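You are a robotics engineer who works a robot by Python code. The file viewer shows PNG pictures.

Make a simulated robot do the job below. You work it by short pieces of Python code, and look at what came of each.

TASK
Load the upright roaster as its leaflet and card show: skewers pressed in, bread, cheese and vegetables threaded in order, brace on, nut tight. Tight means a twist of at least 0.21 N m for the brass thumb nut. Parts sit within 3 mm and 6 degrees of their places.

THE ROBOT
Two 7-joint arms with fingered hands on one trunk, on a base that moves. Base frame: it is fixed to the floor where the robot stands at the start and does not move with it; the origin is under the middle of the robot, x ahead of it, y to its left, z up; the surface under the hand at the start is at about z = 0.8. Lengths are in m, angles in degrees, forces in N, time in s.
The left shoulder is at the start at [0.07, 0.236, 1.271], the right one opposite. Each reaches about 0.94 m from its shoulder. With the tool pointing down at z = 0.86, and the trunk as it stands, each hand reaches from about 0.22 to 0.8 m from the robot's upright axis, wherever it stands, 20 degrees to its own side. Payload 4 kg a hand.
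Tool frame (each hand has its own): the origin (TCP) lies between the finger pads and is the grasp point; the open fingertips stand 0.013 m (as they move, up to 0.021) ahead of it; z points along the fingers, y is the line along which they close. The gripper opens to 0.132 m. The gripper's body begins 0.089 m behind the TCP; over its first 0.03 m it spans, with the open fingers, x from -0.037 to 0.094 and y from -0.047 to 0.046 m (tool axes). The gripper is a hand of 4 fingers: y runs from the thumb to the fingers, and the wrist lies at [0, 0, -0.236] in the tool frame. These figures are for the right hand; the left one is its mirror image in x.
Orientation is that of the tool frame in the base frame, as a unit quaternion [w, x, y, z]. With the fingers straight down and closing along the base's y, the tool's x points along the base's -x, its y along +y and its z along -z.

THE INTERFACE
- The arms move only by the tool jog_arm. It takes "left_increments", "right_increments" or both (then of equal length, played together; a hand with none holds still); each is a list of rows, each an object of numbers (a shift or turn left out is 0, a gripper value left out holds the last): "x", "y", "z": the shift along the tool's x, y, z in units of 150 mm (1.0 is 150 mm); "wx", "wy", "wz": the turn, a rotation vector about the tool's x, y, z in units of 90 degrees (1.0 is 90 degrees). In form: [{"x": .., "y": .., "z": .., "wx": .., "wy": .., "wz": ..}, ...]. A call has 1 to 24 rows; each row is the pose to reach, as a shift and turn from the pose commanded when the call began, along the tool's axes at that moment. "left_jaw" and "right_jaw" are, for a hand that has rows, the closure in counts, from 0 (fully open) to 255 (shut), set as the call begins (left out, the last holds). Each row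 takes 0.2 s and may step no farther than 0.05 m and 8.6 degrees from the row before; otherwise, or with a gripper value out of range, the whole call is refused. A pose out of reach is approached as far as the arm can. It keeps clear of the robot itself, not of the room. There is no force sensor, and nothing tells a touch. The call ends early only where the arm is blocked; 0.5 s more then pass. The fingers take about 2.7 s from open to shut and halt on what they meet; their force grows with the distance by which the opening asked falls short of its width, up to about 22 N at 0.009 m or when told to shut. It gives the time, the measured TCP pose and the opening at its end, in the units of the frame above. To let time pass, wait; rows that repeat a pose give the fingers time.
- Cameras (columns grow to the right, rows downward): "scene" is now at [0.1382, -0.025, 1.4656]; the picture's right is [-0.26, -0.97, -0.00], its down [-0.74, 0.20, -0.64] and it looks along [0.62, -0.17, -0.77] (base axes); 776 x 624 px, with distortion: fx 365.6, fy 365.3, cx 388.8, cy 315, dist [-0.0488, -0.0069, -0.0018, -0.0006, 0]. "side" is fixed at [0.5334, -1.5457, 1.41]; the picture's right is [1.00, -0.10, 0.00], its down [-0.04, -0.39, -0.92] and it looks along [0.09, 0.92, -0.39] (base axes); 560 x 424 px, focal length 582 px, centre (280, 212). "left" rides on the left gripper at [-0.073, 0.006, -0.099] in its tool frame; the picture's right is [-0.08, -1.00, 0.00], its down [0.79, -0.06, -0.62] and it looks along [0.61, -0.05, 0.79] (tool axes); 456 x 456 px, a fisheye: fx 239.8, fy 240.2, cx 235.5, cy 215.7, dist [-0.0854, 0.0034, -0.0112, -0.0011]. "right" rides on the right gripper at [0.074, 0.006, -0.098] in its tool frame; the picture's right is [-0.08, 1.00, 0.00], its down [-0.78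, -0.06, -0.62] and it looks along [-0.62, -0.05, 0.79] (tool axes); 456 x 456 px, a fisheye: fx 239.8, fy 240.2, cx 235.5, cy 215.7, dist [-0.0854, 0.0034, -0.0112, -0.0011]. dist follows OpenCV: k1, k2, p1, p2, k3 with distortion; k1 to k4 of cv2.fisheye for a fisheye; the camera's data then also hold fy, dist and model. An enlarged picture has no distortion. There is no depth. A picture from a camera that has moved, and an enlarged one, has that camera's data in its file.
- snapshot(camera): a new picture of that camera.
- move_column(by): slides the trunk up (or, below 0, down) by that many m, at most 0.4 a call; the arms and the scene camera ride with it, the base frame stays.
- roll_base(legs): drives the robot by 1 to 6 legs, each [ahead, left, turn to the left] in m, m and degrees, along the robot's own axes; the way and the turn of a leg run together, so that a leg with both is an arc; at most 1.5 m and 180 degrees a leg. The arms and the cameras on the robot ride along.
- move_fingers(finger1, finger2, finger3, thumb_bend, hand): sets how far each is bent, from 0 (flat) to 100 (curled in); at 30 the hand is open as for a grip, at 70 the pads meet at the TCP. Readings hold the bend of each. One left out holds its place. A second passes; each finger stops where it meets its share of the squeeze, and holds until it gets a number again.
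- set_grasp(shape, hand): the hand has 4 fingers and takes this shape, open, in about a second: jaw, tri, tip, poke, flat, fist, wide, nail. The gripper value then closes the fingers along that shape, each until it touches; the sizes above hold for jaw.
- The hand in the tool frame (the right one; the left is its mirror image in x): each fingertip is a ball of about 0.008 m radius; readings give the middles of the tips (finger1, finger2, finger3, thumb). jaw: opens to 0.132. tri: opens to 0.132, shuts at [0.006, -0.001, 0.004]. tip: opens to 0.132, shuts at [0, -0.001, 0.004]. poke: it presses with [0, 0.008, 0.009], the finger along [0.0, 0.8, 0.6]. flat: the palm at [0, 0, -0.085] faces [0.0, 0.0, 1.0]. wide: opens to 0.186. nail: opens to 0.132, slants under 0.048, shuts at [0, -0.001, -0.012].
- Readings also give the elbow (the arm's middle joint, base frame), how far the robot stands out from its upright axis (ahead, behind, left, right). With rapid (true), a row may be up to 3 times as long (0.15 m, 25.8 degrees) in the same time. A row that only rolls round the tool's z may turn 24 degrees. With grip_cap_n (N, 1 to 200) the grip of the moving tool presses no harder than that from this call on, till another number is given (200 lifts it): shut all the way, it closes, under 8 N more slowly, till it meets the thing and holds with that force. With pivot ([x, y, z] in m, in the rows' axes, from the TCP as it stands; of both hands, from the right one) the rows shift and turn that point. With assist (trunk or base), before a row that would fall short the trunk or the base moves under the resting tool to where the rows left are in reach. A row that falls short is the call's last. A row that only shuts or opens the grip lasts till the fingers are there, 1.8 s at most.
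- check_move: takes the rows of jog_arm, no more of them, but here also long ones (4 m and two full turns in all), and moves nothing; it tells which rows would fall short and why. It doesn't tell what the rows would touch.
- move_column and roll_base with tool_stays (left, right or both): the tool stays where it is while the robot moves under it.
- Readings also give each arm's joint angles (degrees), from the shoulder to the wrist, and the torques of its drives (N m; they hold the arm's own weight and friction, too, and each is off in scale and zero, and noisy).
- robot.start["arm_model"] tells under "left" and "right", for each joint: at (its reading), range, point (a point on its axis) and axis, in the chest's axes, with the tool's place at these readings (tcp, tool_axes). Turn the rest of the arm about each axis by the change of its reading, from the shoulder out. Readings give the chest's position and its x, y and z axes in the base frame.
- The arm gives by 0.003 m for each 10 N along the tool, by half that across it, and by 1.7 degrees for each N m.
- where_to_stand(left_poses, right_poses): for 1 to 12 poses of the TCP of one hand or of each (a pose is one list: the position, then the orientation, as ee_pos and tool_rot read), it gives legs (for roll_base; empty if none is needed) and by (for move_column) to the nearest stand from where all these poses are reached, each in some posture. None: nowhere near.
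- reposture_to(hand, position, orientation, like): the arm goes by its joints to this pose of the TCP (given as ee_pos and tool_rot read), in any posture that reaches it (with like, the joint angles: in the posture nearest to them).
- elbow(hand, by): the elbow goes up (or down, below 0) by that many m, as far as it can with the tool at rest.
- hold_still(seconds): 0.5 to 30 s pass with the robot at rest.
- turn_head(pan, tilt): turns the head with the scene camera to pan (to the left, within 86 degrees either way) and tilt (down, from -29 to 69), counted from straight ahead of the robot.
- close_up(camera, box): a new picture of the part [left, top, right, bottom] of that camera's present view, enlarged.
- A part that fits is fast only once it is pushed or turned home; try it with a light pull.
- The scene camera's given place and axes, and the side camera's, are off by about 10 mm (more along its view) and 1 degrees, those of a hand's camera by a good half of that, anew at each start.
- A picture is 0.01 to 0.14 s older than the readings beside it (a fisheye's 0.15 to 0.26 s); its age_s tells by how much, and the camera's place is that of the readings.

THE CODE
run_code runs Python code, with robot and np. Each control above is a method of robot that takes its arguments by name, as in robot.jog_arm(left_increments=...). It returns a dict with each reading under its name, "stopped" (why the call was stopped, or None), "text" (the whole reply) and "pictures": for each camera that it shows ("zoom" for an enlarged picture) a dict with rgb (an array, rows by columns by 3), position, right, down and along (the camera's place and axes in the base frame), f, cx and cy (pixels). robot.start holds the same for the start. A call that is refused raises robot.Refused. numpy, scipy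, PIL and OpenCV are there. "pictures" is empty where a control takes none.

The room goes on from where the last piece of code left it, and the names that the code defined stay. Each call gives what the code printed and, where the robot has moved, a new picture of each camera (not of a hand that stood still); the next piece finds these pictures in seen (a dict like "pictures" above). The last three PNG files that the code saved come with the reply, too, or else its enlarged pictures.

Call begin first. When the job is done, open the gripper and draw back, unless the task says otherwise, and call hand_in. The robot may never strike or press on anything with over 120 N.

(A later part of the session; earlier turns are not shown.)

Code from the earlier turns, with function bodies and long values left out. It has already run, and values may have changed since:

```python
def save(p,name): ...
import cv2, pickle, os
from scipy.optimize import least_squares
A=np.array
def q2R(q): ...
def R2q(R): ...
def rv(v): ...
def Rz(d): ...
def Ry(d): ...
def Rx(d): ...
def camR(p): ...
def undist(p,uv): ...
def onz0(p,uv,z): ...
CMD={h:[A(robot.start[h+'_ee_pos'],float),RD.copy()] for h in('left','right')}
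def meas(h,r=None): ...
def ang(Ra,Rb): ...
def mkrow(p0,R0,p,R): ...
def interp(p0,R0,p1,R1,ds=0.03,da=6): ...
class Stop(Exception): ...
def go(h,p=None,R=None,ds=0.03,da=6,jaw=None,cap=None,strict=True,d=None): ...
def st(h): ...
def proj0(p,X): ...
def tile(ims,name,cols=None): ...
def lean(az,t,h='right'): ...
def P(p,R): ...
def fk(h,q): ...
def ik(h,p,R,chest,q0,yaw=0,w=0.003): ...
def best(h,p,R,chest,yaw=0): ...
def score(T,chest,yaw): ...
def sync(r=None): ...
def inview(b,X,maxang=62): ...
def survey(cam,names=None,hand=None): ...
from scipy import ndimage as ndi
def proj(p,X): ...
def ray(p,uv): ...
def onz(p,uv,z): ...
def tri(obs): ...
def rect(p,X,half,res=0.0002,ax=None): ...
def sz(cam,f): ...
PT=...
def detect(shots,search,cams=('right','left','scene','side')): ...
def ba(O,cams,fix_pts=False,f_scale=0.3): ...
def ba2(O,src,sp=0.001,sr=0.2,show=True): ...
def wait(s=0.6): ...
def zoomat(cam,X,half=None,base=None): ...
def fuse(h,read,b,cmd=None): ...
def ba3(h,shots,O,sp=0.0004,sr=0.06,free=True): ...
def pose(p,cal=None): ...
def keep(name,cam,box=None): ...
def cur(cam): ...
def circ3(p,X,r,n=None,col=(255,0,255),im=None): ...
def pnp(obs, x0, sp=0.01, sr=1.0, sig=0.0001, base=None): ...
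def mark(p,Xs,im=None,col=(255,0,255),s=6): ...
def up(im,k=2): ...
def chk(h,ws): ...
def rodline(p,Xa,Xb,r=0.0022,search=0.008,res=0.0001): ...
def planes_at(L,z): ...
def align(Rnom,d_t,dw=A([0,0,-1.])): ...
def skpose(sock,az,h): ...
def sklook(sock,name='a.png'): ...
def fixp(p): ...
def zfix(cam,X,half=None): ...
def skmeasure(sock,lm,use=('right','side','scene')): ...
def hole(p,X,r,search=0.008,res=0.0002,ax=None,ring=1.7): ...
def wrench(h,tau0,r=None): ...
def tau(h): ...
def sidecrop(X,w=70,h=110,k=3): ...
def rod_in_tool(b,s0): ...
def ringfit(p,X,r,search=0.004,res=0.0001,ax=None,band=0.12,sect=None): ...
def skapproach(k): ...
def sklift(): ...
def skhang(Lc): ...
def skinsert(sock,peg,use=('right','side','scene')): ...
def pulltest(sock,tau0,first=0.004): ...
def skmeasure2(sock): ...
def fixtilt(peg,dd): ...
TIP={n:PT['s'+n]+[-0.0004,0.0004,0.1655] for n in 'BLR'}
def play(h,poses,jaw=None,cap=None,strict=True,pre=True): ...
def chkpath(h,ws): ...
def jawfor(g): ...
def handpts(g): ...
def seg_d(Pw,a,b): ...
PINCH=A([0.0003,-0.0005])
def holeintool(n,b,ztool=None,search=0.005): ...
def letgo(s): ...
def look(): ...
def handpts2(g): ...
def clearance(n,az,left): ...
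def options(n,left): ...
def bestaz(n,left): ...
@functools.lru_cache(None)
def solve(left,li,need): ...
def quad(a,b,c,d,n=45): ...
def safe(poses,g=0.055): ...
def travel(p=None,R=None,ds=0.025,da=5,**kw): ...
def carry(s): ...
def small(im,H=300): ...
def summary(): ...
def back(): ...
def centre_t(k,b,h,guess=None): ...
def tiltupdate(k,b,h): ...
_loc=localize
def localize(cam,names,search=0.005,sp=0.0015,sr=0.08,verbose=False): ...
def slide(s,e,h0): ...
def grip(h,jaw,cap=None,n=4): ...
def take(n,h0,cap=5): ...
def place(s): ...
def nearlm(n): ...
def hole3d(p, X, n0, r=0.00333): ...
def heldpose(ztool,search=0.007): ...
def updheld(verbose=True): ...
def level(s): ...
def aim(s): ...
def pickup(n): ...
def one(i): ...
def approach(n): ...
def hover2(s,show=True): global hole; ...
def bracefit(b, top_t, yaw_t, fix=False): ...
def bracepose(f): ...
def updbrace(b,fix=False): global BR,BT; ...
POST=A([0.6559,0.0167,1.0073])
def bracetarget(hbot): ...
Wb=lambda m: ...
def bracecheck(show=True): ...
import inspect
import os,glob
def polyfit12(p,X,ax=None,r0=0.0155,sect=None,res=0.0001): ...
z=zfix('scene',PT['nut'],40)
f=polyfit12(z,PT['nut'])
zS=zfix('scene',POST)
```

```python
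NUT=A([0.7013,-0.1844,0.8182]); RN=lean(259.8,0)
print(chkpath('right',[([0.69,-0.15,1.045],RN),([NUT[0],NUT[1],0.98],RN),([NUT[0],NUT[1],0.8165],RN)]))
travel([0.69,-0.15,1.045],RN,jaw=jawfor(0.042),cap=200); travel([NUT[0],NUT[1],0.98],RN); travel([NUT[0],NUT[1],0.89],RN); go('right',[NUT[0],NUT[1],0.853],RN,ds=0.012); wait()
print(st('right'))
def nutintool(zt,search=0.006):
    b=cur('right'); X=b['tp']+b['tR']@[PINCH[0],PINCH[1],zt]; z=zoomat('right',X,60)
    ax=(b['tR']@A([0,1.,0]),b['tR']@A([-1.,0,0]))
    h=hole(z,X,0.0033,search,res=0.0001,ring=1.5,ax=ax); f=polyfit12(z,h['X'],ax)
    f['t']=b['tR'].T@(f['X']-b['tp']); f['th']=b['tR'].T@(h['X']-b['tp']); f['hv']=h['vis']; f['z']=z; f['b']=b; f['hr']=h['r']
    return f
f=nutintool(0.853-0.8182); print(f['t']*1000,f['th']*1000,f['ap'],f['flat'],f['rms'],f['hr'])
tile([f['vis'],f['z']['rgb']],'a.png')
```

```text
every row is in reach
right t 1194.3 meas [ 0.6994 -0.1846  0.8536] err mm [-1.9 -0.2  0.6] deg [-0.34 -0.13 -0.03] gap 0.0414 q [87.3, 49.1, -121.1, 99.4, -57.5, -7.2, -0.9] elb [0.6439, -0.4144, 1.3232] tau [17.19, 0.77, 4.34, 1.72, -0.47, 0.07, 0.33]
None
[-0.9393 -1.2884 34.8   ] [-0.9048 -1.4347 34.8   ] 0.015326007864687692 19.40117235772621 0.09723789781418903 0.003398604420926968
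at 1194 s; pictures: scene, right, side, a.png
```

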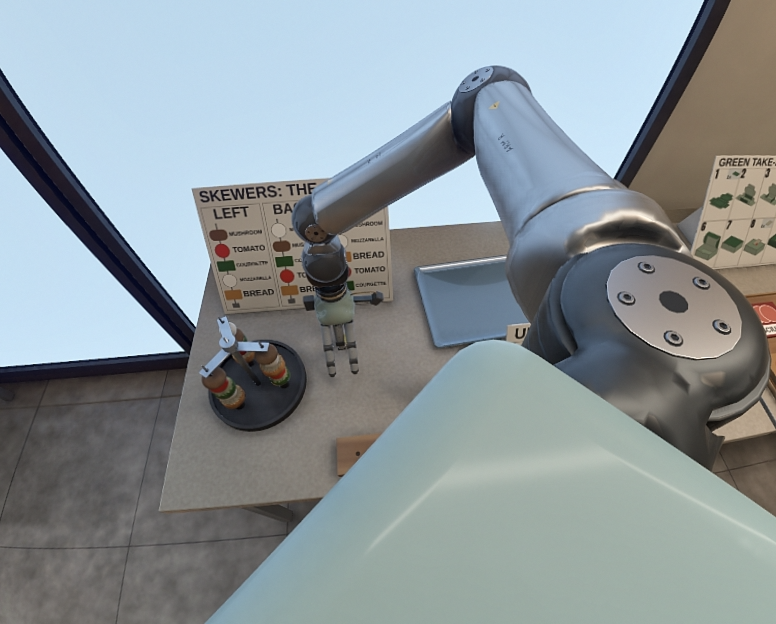

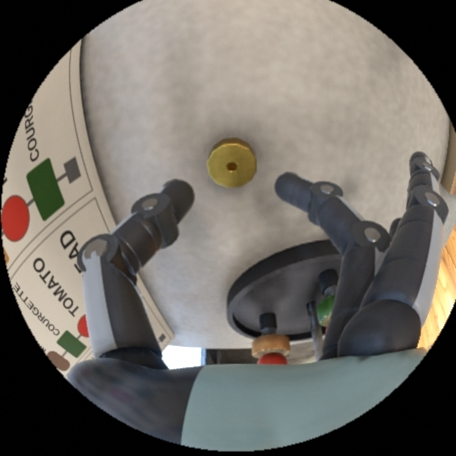

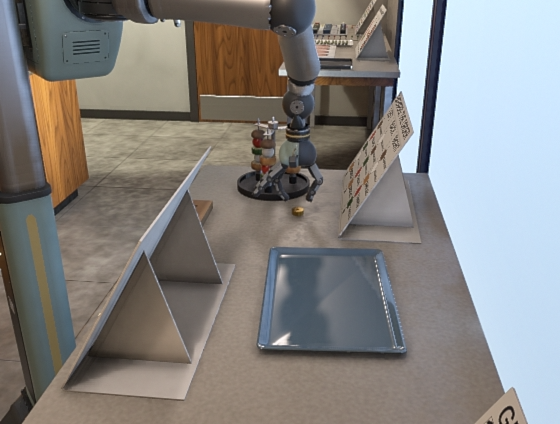

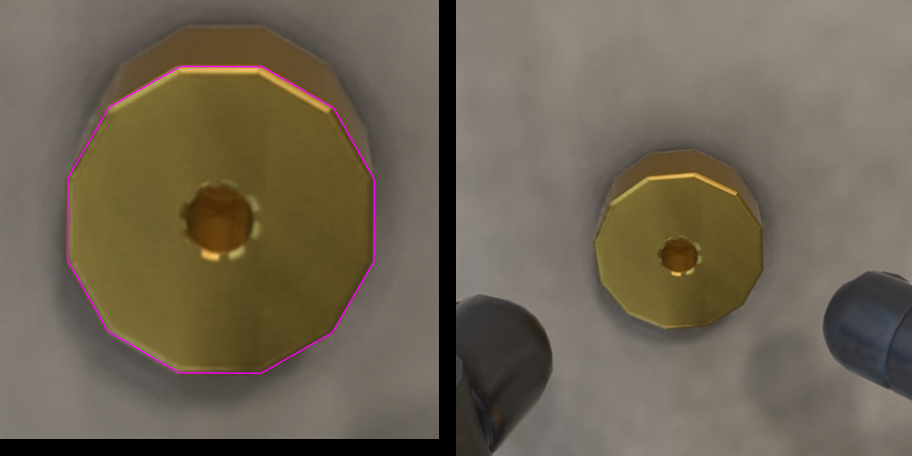

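```python
d=f['b']['tR']@np.r_[f['t'][:2]-PINCH,0]; d[2]=0
go('right',d=d+[0,0,-0.020],ds=0.007); wait(); tau0=tau('right')
f=nutintool(CMD['right'][0][2]-0.8182); print(f['t']*1000,f['ap'],f['flat'],f['rms'],f['hr'],meas('right')[0])
d=f['b']['tR']@np.r_[f['t'][:2]-PINCH,0]; d[2]=0
go('right',d=d+[0,0,-0.014],ds=0.004); wait()
f=nutintool(CMD['right'][0][2]-0.8182); print(f['t']*1000,f['ap'],f['flat'],f['rms'],f['hr'],meas('right')[0],wrench('right',tau0)[0])
tile([f['vis'],f['z']['rgb'],sidecrop(NUT,80,50,5)],'a.png')
```

```text
[ 1.1667 -0.5371 14.8   ] 0.015313063383534666 19.62110088941128 0.09930412985036698 0.0034101922415109578 [ 0.7015 -0.184   0.8317]
[-1.5543 -0.5618  0.8   ] 0.015365383707234255 19.495785015296065 0.10061369363760946 0.003379041016472621 [ 0.7017 -0.1864  0.8168] [ 0.5421  1.8011 -2.2026]
at 1198 s; pictures: scene, right, side
```

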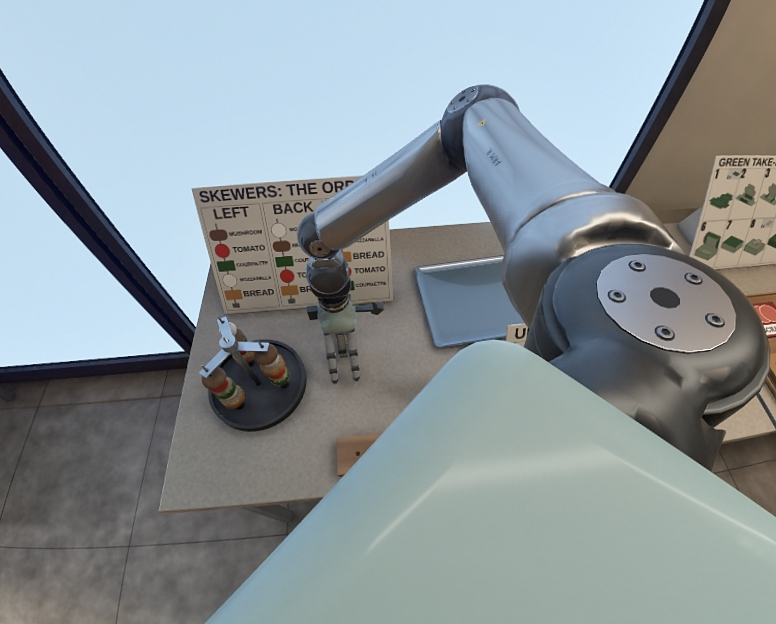

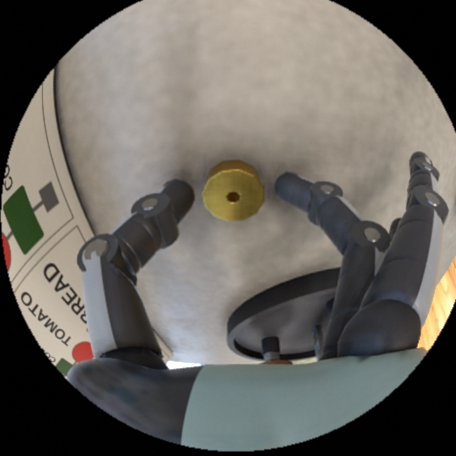

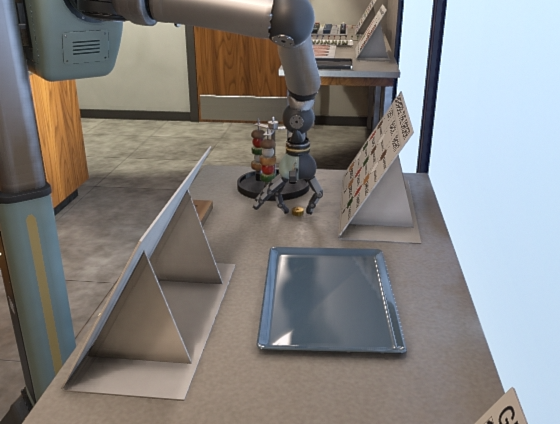

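```python
X3,nn,rms=hole3d(zoomat('right',f['X'],38),f['X'],[0,0,1.],r=0.00334); b=f['b']; print(b['tR'].T@(X3-b['tp'])*1000,rms)
tile([sidecrop(NUT,90,50,6),f['z']['rgb']],'a.png')
```

```text
[-0.4111 -0.7057 -1.0236] 0.04277769643867488
at 1198 s; pictures: none, as the robot has not moved
```

View /workdir/runs/start0/a.png

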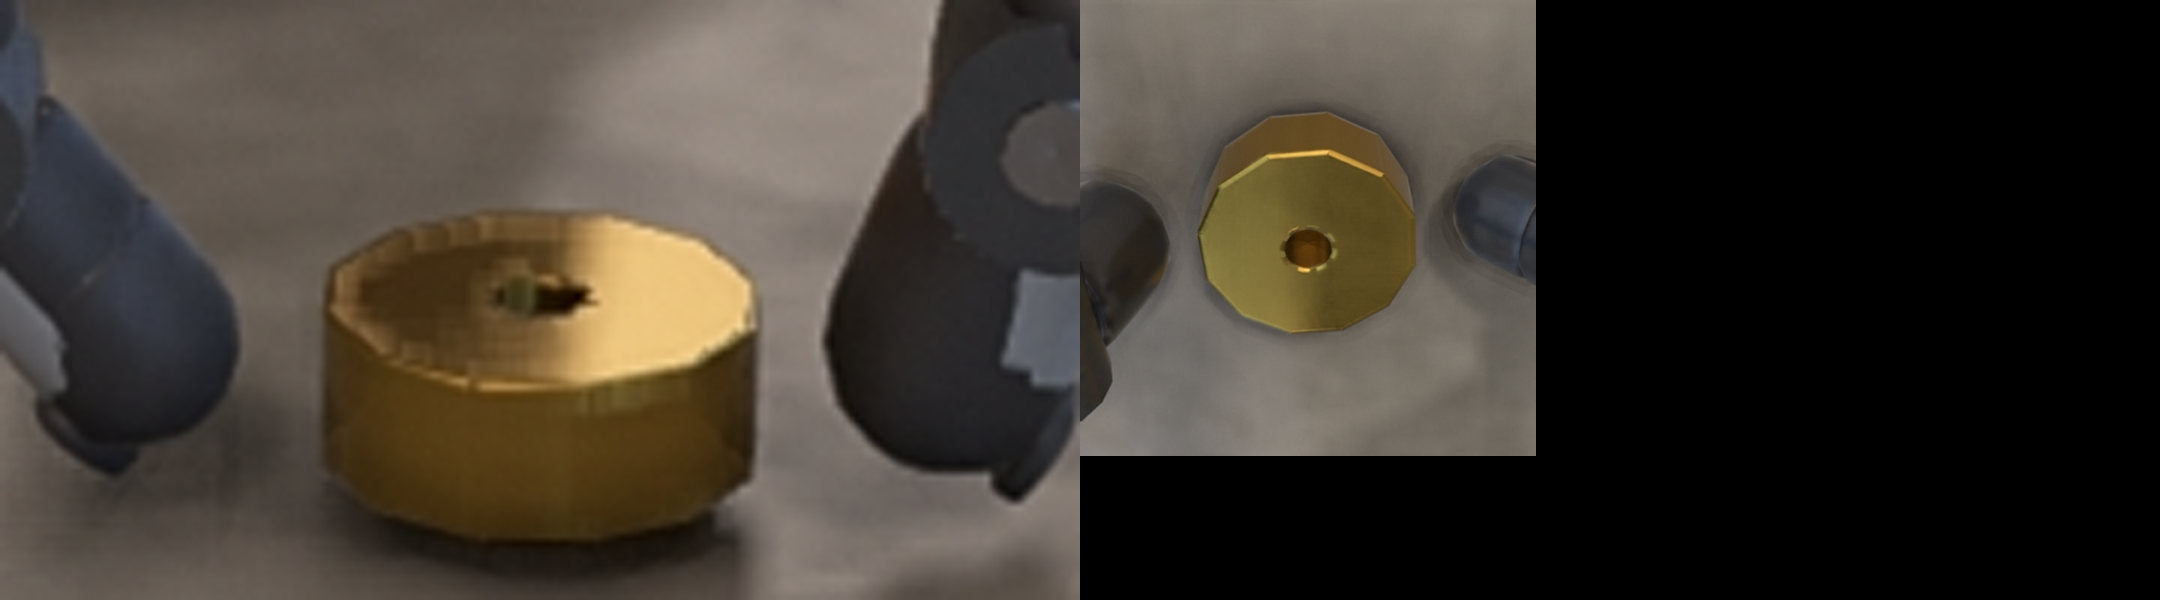

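```python
d=b['tR']@A([-0.0012,0,0]); go('right',d=d+[0,0,-0.0006],ds=0.002); wait()
f=nutintool(-0.0005); print(f['t']*1000,f['ap'],meas('right')[0],wrench('right',tau0)[0])
r=grip('right',jawfor(0.016),cap=8,n=8); r=wait(0.6); print(r['right_finger_gap'],r['right_fingertips'],wrench('right',tau0)[0])
c1=sidecrop(NUT,70,50,5)
go('right',d=[0,0,0.012],ds=0.004); r=wait()
f=nutintool(-0.0005); print(f['t']*1000,f['ap'],f['flat'],r['right_finger_gap'])
c2=sidecrop(NUT+[0,0,0.012],70,50,5)
tile([c1,c2,f['vis']],'a.png')
```

```text
[ 0.0705 -0.1769 -0.5   ] 0.01530429685108939 [ 0.7012 -0.184   0.8178] [-0.0375  0.8992 -0.9019]
0.0264 [[0.0231, 0.078, 0.0039], [0.0003, 0.0208, 0.0048], [-0.0231, 0.078, 0.0044], [-0.0005, -0.0217, 0.0037]] [-0.019   0.6542 -1.1095]
[-0.0482 -0.1087 -0.5   ] 0.015334400419809203 18.21655083016222 0.0264
at 1204 s; pictures: scene, right, side
```

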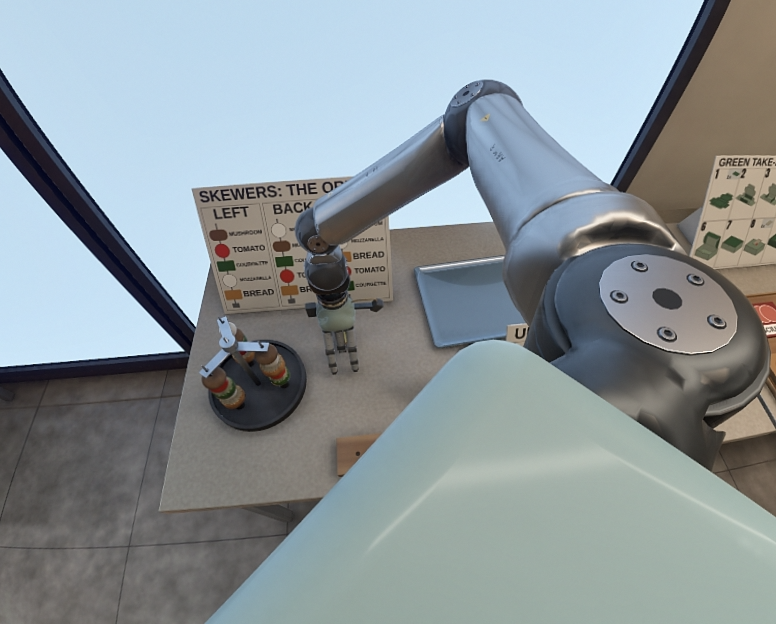

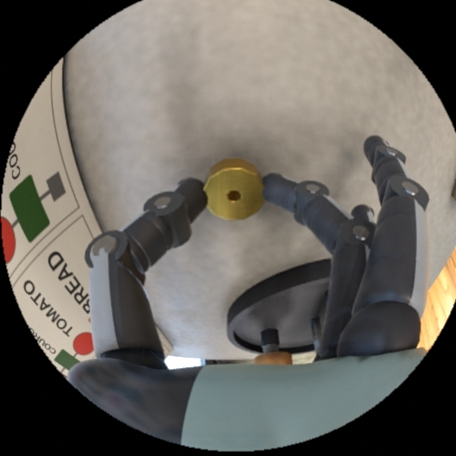

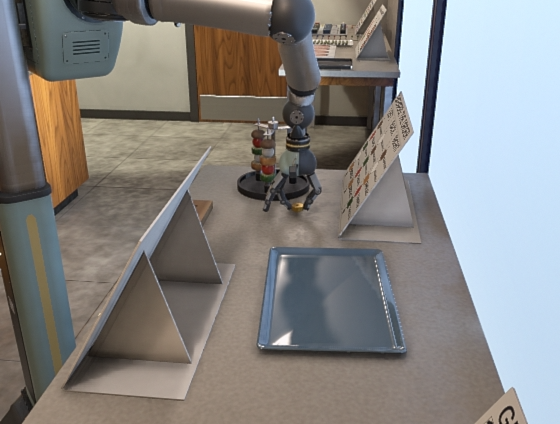

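View /workdir/runs/start0/a.png

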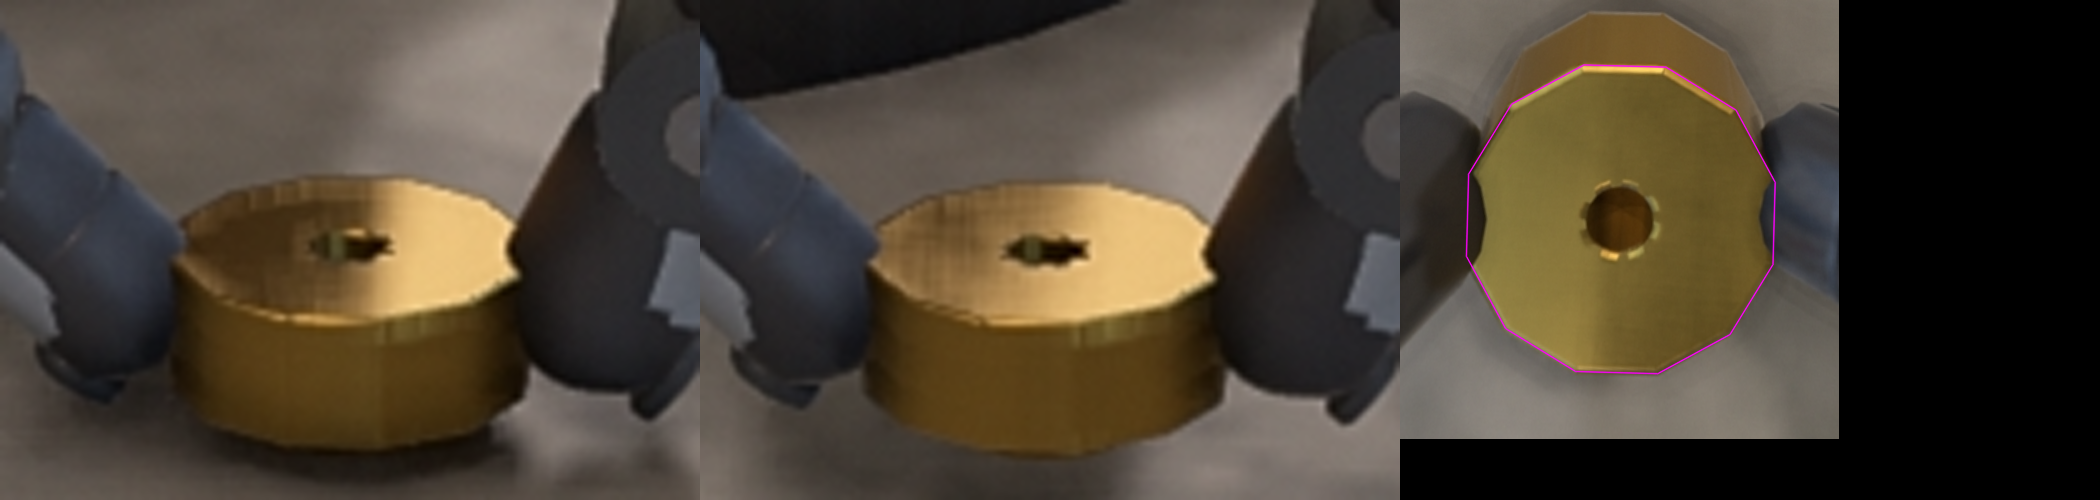

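```python
go('right',d=[0,0,0.06],ds=0.012); wait()
cur('scene'); cur('side'); zS=zoomat('scene',POST,40); zD=zoomat('side',POST)
HUBT=A([POST[0],POST[1],0.9925])
h1=ringfit(zS,HUBT,0.0135,search=0.003,band=0.12); print('hub',h1['X'],h1['r'],h1['rms'])
h2=ringfit(zS,POST,0.0026,search=0.002,band=0.25); print('stud top',h2['X'],h2['r'],h2['rms'])
def vplane(p,X,half=0.022,res=0.0001):
    o,_=pose(p); v=A(X)-o; v[2]=0; v/=np.linalg.norm(v); ex=A([v[1],-v[0],0]); im,back=rect(p,X,half,res,(ex,A([0,0,-1.]))); return im,ex
def grid(im,res=0.0001,xs=(0,-0.003,0.003),zs=(0,)):
    im=im.copy(); n=im.shape[0]//2
    for x in xs: im[::4,n+int(round(x/res))]=(255,0,255)
    for z in zs: im[n-int(round(z/res)),::4]=(0,255,255)
    return im
a,_=vplane(zS,POST); b_,_=vplane(zD,POST)
tile([h1['vis'],up(h2['vis'],3),grid(a,zs=(0,-0.0148)),grid(b_,zs=(0,-0.0148))],'a.png')
```

```text
hub [0.6568 0.0155 0.9925] 0.013887674460567366 0.07485424283138258
stud top [0.6555 0.0156 1.0073] 0.002880764532750742 0.11358632606339683
at 1206 s; pictures: scene, right, side, a.png
```

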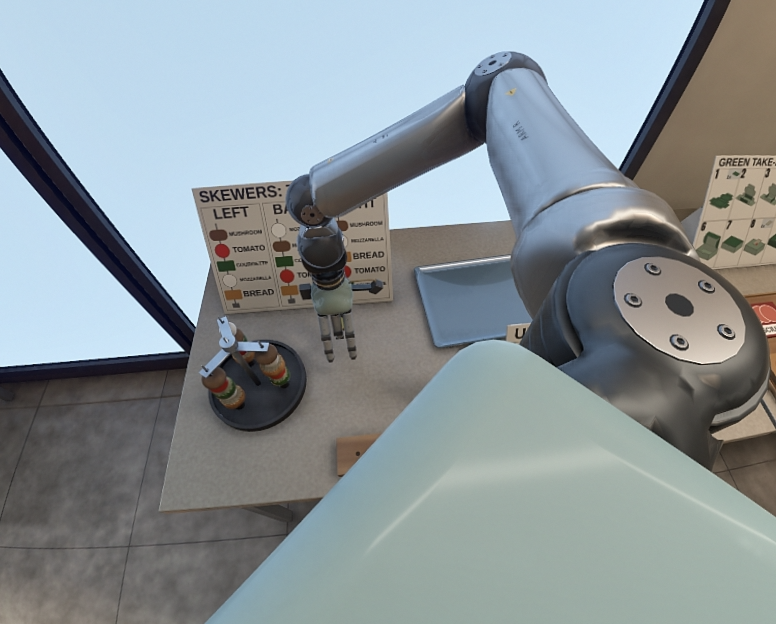

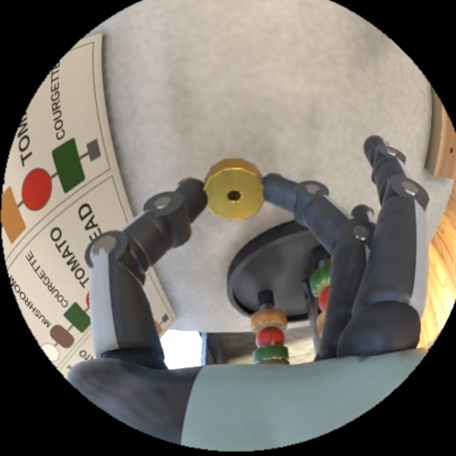

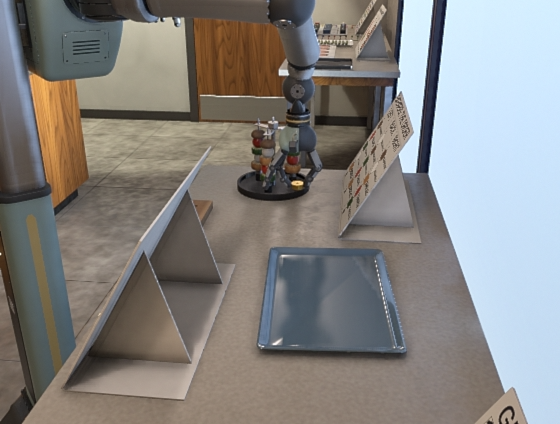

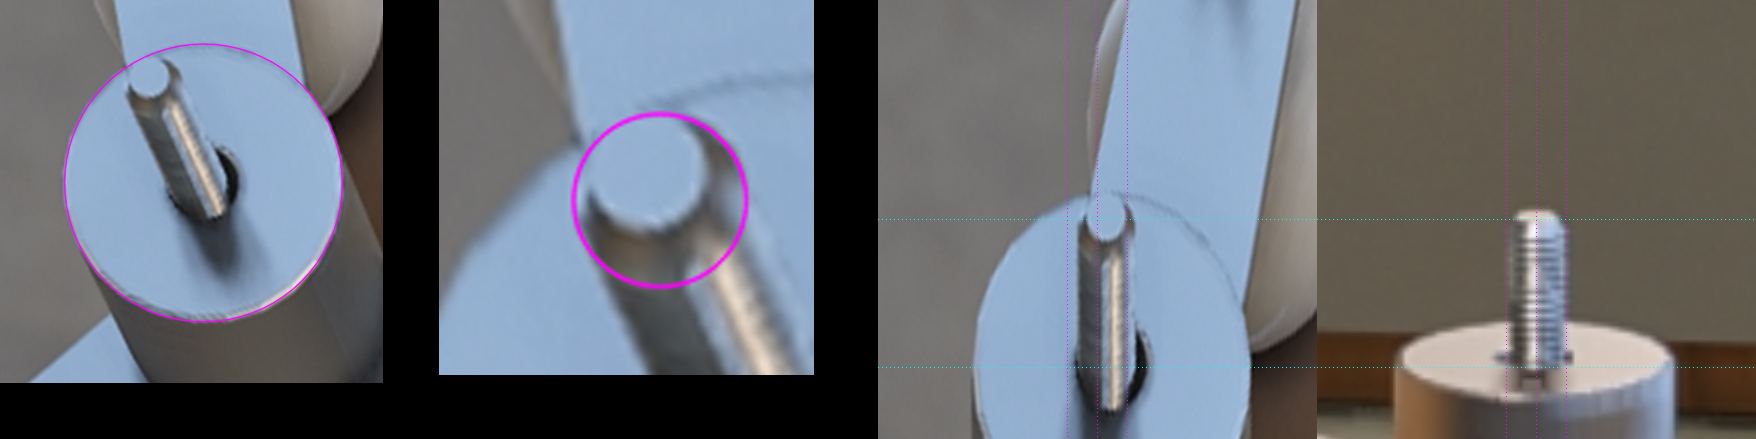

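```python
travel([NUT[0],NUT[1],0.98]); travel([0.69,-0.15,1.047]); travel([POST[0],POST[1],1.047]); 
def rollposes(az0,az1,p0,p1=None,step=8):
    n=max(1,int(np.ceil(abs(az1-az0)/step))); p1=p0 if p1 is None else p1
    return [(A(p0)+(A(p1)-A(p0))*i/n,lean(az0+(az1-az0)*i/n,0)) for i in range(1,n+1)]
print(st('right'))
play('right',rollposes(259.8,401,CMD['right'][0])); wait(); AZ_=401; print(st('right'))
go('right',[POST[0],POST[1],1.034],ds=0.005); wait(); print(st('right'))
f=nutintool(-0.0005); print(f['t']*1000,f['ap'],f['flat'])
def twoview(zc=0.012,half=0.03):
    cur('scene'); cur('side'); zS=zoomat('scene',POST+[0,0,zc],40); zD=zoomat('side',POST+[0,0,zc]); return zS,zD
zS,zD=twoview(); a,_=vplane(zS,POST+[0,0,0.008],0.036); b_,_=vplane(zD,POST+[0,0,0.008],0.036)
tile([grid(a,xs=(0,-.0155,.0155)),grid(b_,xs=(0,-.0155,.0155)),f['z']['rgb']],'a.png')
```

```text
right t 1211.1 meas [0.6545 0.0151 1.0451] err mm [-1.4 -1.6 -1.9] deg [-0.35 -0.29 -0.03] gap 0.0263 q [107.4, 22.9, -112.9, 96.9, -72.4, 13.7, 23.3] elb [0.6431, -0.2612, 1.4349] tau [20.18, 0.41, 5.03, -0.8, -0.33, -0.06, 0.24]
None
right t 1215.7 meas [0.6548 0.0157 1.045 ] err mm [-1.1 -1.  -2. ] deg [-0.36 -0.01 -0.4 ] gap 0.0263 q [116.2, 18.3, -126.9, 98.6, -59.1, 20.4, -112.9] elb [0.6267, -0.2464, 1.4792] tau [21.15, 1.14, 4.08, -1.43, -0.44, -0.12, 0.32]
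None
right t 1217.3 meas [0.6553 0.0149 1.0336] err mm [-0.6 -1.8 -0.4] deg [-0.36 -0.01 -0.4 ] gap 0.0266 q [114.8, 18.2, -127.4, 98.2, -58.4, 19.2, -113.0] elb [0.6265, -0.2462, 1.4748] tau [20.69, 0.58, 4.21, -1.41, -0.45, -0.04, 0.29]
None
[-0.2024 -0.6683 -0.5   ] 0.015537360671856338 8.787299652319994
at 1217 s; pictures: scene, right, side
```

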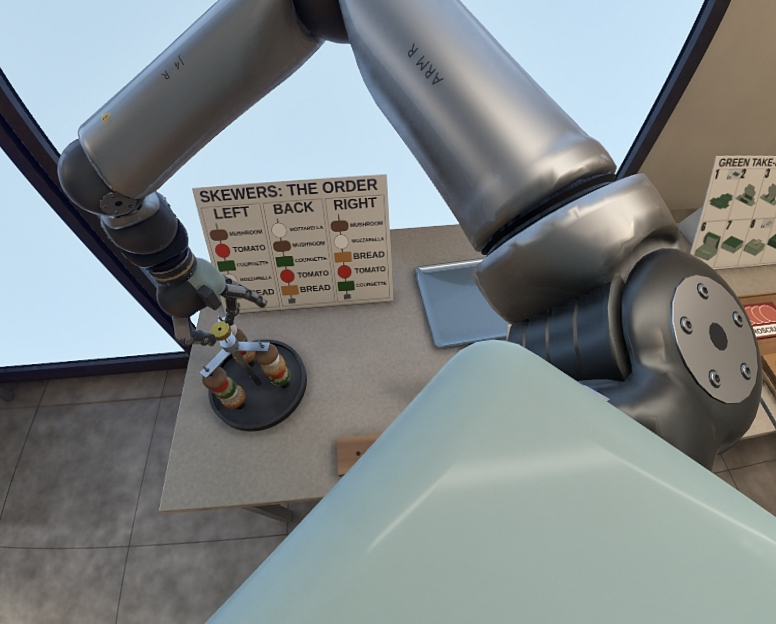

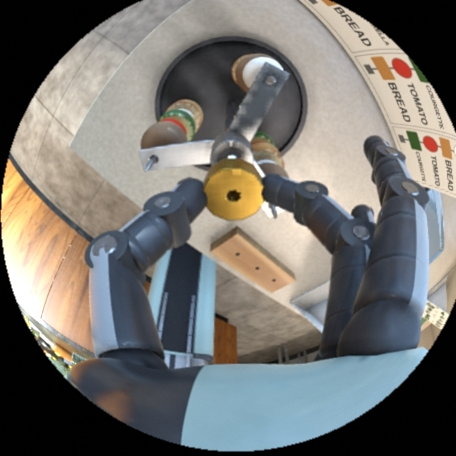

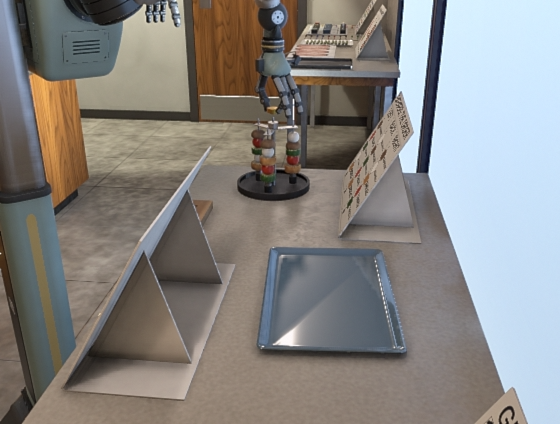

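View /workdir/runs/start0/a.png

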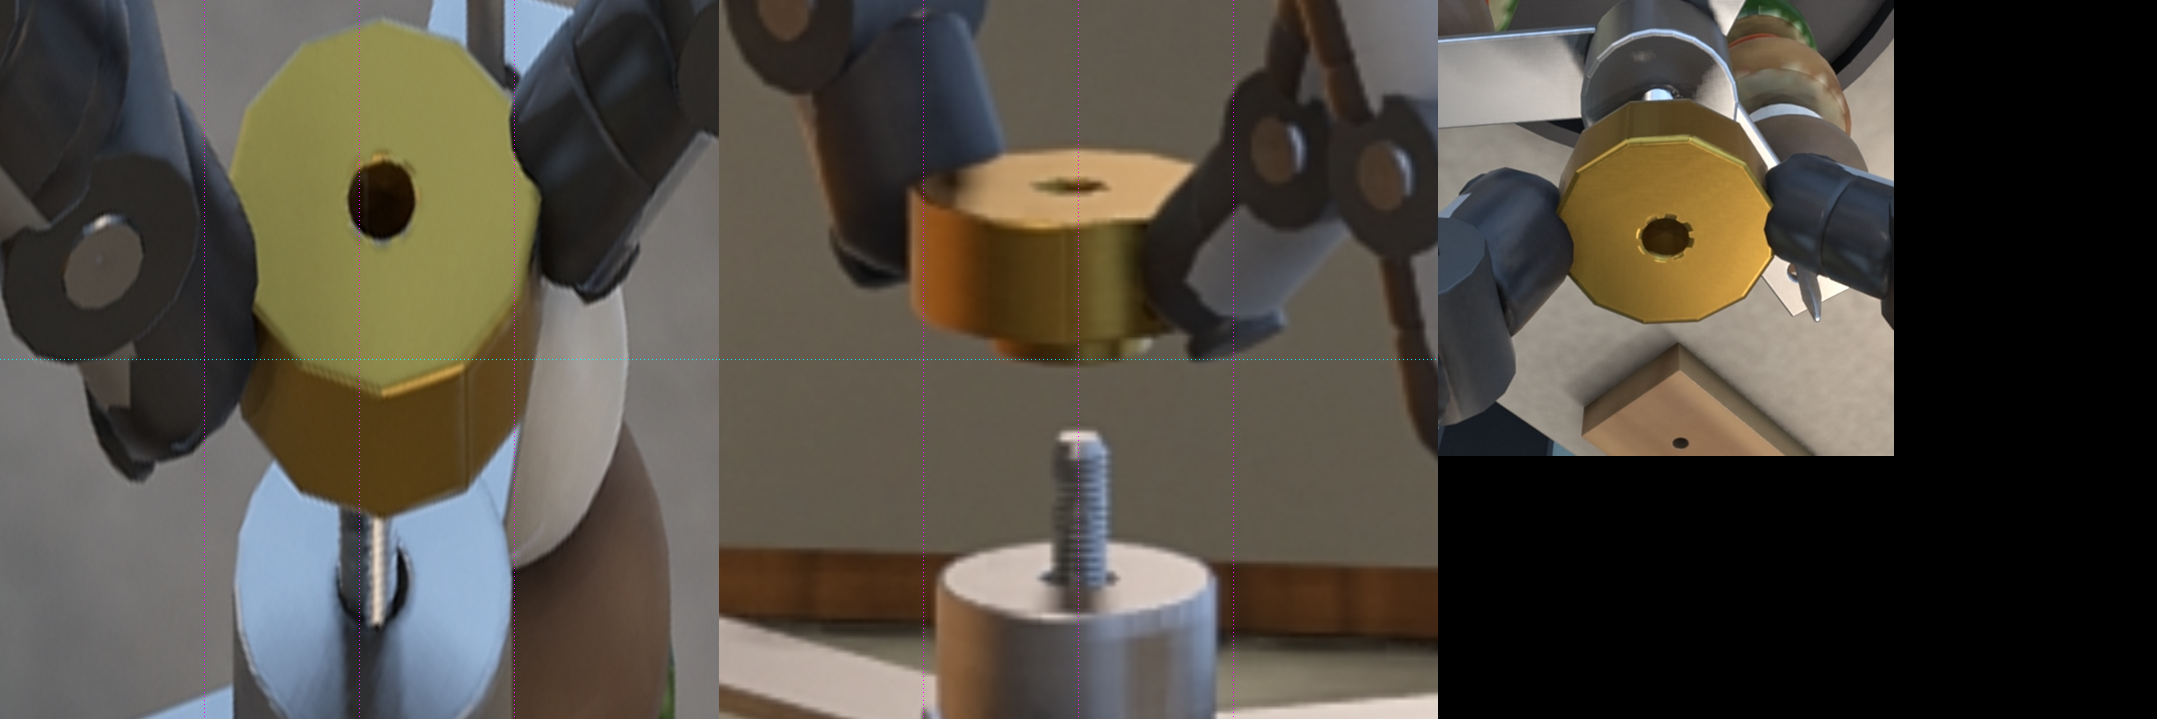

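```python
def nutoff(ztop,show=True):
    zS,zD=twoview(ztop-POST[2]-0.012); Xn=A([POST[0],POST[1],ztop]); Xc=A([POST[0],POST[1],ztop-0.014])
    a,eS=vplane(zS,Xc,0.03); b_,eD=vplane(zD,Xc,0.03)
    h=hole(zS,Xn,0.0033,0.005,res=0.0001,ring=1.5); hb=ringfit(zS,A([POST[0],POST[1],0.9935]),0.0139,search=0.003,band=0.08,sect=lambda an:np.sin(an+0.45)>-0.15)
    oS=(h['X']-hb['X'])@eS+0.0006
    hd=hole(zD,Xn,0.0034,0.004,res=0.0001,ring=1.5); oD=(hd['X']-POST)@eD-0.0003
    d=np.linalg.solve(A([eS[:2],eD[:2]]),[oS,oD]); X3,e=tri([(zS,h['uv']),(zD,hd['uv'])])
    print('scene off %.2f (hub %.2f) side off %.2f'%(oS*1000,(hb['X']-POST)@eS*1000,oD*1000),'xy',(d*1000).round(2),'top',X3.round(4))
    if show: tile([grid(a,xs=((hb['X']-POST)@eS-0.0006,)),grid(b_,xs=(0.0003,-0.0077,0.0083)),small(hb['vis'],200),small(h['vis'],200),small(hd['vis'],200)],'a.png')
    return d,X3
d,X3=nutoff(1.0327)
go('right',d=[-d[0],-d[1],-0.005],ds=0.002); wait(); print(st('right'))
d,X3=nutoff(1.0277)
```

```text
scene off 1.42 (hub 1.39) side off -0.93 xy [-1.11 -2.06] top [0.6551 0.0139 1.0334]
right t 1218.8 meas [0.658  0.0175 1.0274] err mm [ 1.  -1.3 -1.6] deg [-0.36 -0.01 -0.4 ] gap 0.0266 q [114.2, 17.7, -127.5, 97.6, -58.1, 18.9, -113.2] elb [0.6267, -0.2415, 1.4742] tau [20.64, 1.3, 4.27, -1.18, -0.45, -0.06, 0.27]
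None
scene off -0.37 (hub 1.41) side off -0.54 xy [-0.52  0.17] top [0.6557 0.0162 1.0285]
at 1219 s; pictures: scene, right, side
```

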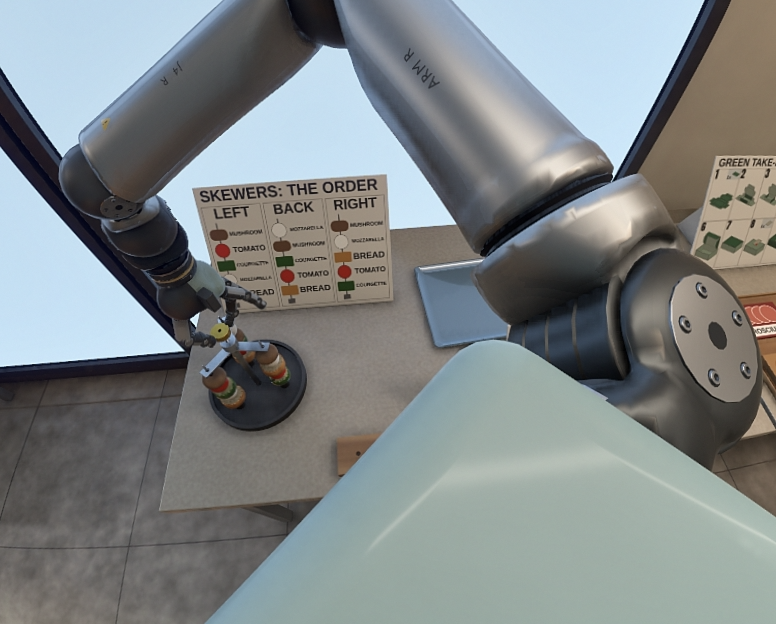

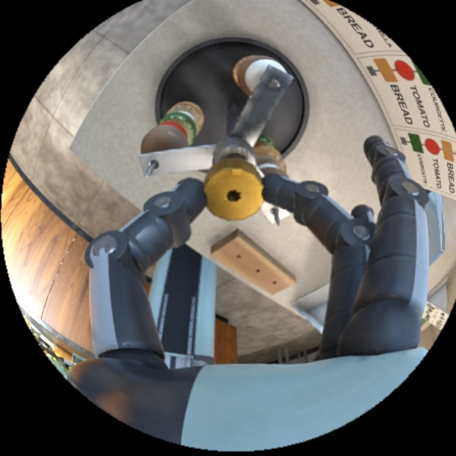

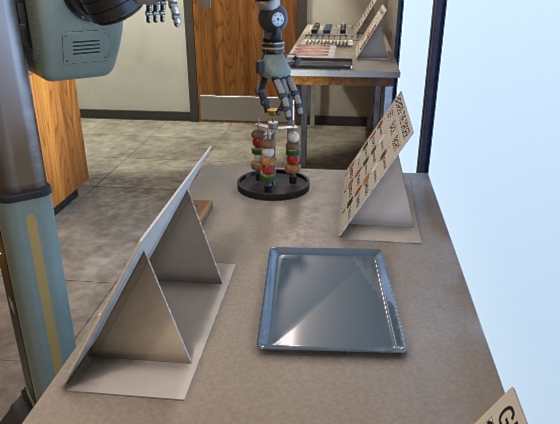

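```python
go('right',d=[-d[0],-d[1],-0.003],ds=0.0015); wait(); tau0=np.mean([A(wait(0.5)['right_joint torques']) for _ in range(3)],0)
d,X3=nutoff(1.0255,False); print(st('right'))
if np.abs(d).max()>0.0004: go('right',d=[-d[0]*0.8,-d[1]*0.8,0],ds=0.0015); wait(); d,X3=nutoff(1.0255,False)
crops=[]
for i in range(5):
    go('right',d=[0,0,-0.0015],ds=0.0015); wait()
    F,M=wrench('right',tau0); d,X3=nutoff(X3[2]-0.001,False); print('   cmd z',CMD['right'][0][2].round(4),'F',F.round(1))
    crops.append(sidecrop(POST+[0,0,0.003],50,60,3))
    if F[2]>2.5: break
tile(crops,'a.png')
```

```text
scene off 0.46 (hub 1.40) side off 0.17 xy [ 0.13 -0.44] top [0.6564 0.0156 1.0257]
right t 1221.7 meas [0.6579 0.0167 1.0245] err mm [ 0.4 -1.9 -1.5] deg [-0.25  0.03 -0.25] gap 0.0273 q [113.8, 17.7, -127.7, 97.4, -57.9, 18.7, -113.2] elb [0.626, -0.2396, 1.4697] tau [20.75, 0.74, 4.41, -1.38, -0.46, -0.04, 0.3]
None
scene off -0.43 (hub 1.39) side off -0.49 xy [-0.47  0.26] top [0.6558 0.0163 1.0257]
scene off 0.07 (hub 1.42) side off -0.25 xy [-0.27 -0.2 ] top [0.656  0.0158 1.0236]
   cmd z 1.0245 F [-0.9 -0.5  0.7]
scene off -0.27 (hub 1.54) side off 0.02 xy [0.05 0.32] top [0.6563 0.0162 1.0226]
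   cmd z 1.023 F [-0.   0.8  0.2]
scene off -0.67 (hub 1.54) side off -0.24 xy [-0.19  0.65] top [0.656  0.0165 1.0211]
   cmd z 1.0215 F [-0.  -0.3  0.5]
scene off 0.07 (hub 1.49) side off -0.11 xy [-0.12 -0.13] top [0.6561 0.0158 1.0196]
   cmd z 1.02 F [ 0.2  0.3 -0.3]
scene off -0.28 (hub 1.61) side off 0.21 xy [0.25 0.41] top [0.6565 0.0162 1.0176]
   cmd z 1.0185 F [ 0.5  1.1 -0.8]
at 1228 s; pictures: scene, right, side, a.png
```

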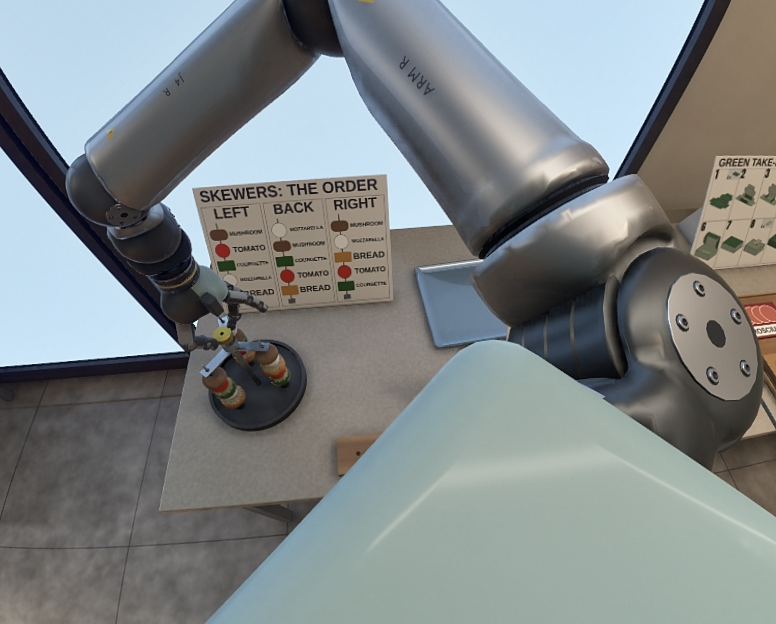

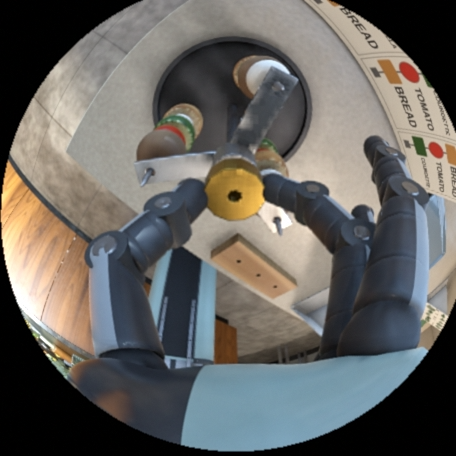

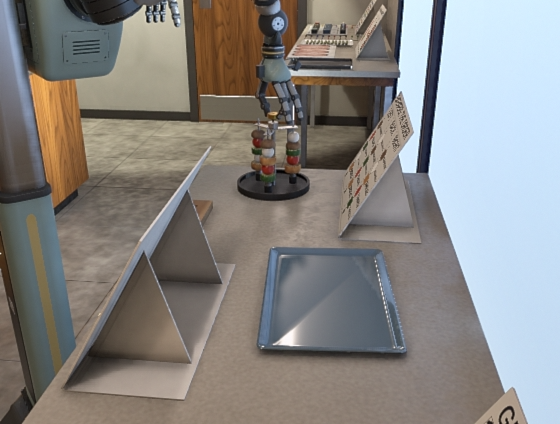

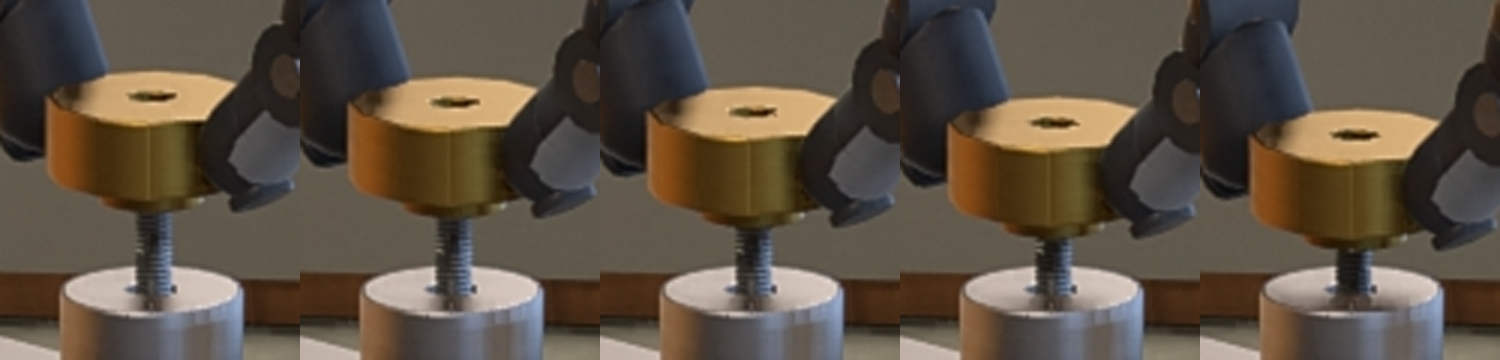

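```python
crops=[]
for i in range(7):
    go('right',d=[0,0,-0.0011],ds=0.0015); wait()
    F,M=wrench('right',tau0); zp=X3[2]; d,X3=nutoff(X3[2]-0.001,False); print('   cmd z',CMD['right'][0][2].round(4),'F',F.round(1),'j7',tau('right')[6])
    crops.append(sidecrop(POST+[0,0,0.0],45,50,3))
    if F[2]>1.8 or CMD['right'][0][2]-X3[2]<-0.0008: break
tile(crops,'a.png')
```

```text
scene off -0.66 (hub 1.87) side off -0.64 xy [-0.61  0.45] top [0.6555 0.0159 1.0166]
   cmd z 1.0174 F [0.2 0.3 0.5] j7 0.31
scene off -0.73 (hub 1.78) side off -0.36 xy [-0.3   0.66] top [0.6559 0.0162 1.0155]
   cmd z 1.0163 F [-0.4  0.3  0. ] j7 0.28
scene off 0.14 (hub 1.26) side off -0.23 xy [-0.26 -0.27] top [0.656  0.0159 1.0137]
   cmd z 1.0152 F [ 0.  -0.9 -1. ] j7 0.3
scene off 0.12 (hub 1.29) side off -0.19 xy [-0.2  -0.23] top [0.656  0.0159 1.0137]
   cmd z 1.0141 F [-0.8 -1.1 -0.1] j7 0.28
scene off 0.52 (hub 0.85) side off -0.19 xy [-0.25 -0.68] top [0.656  0.0159 1.0137]
   cmd z 1.013 F [-1.7 -1.2  3.2] j7 0.3
at 1234 s; pictures: scene, right, side, a.png
```

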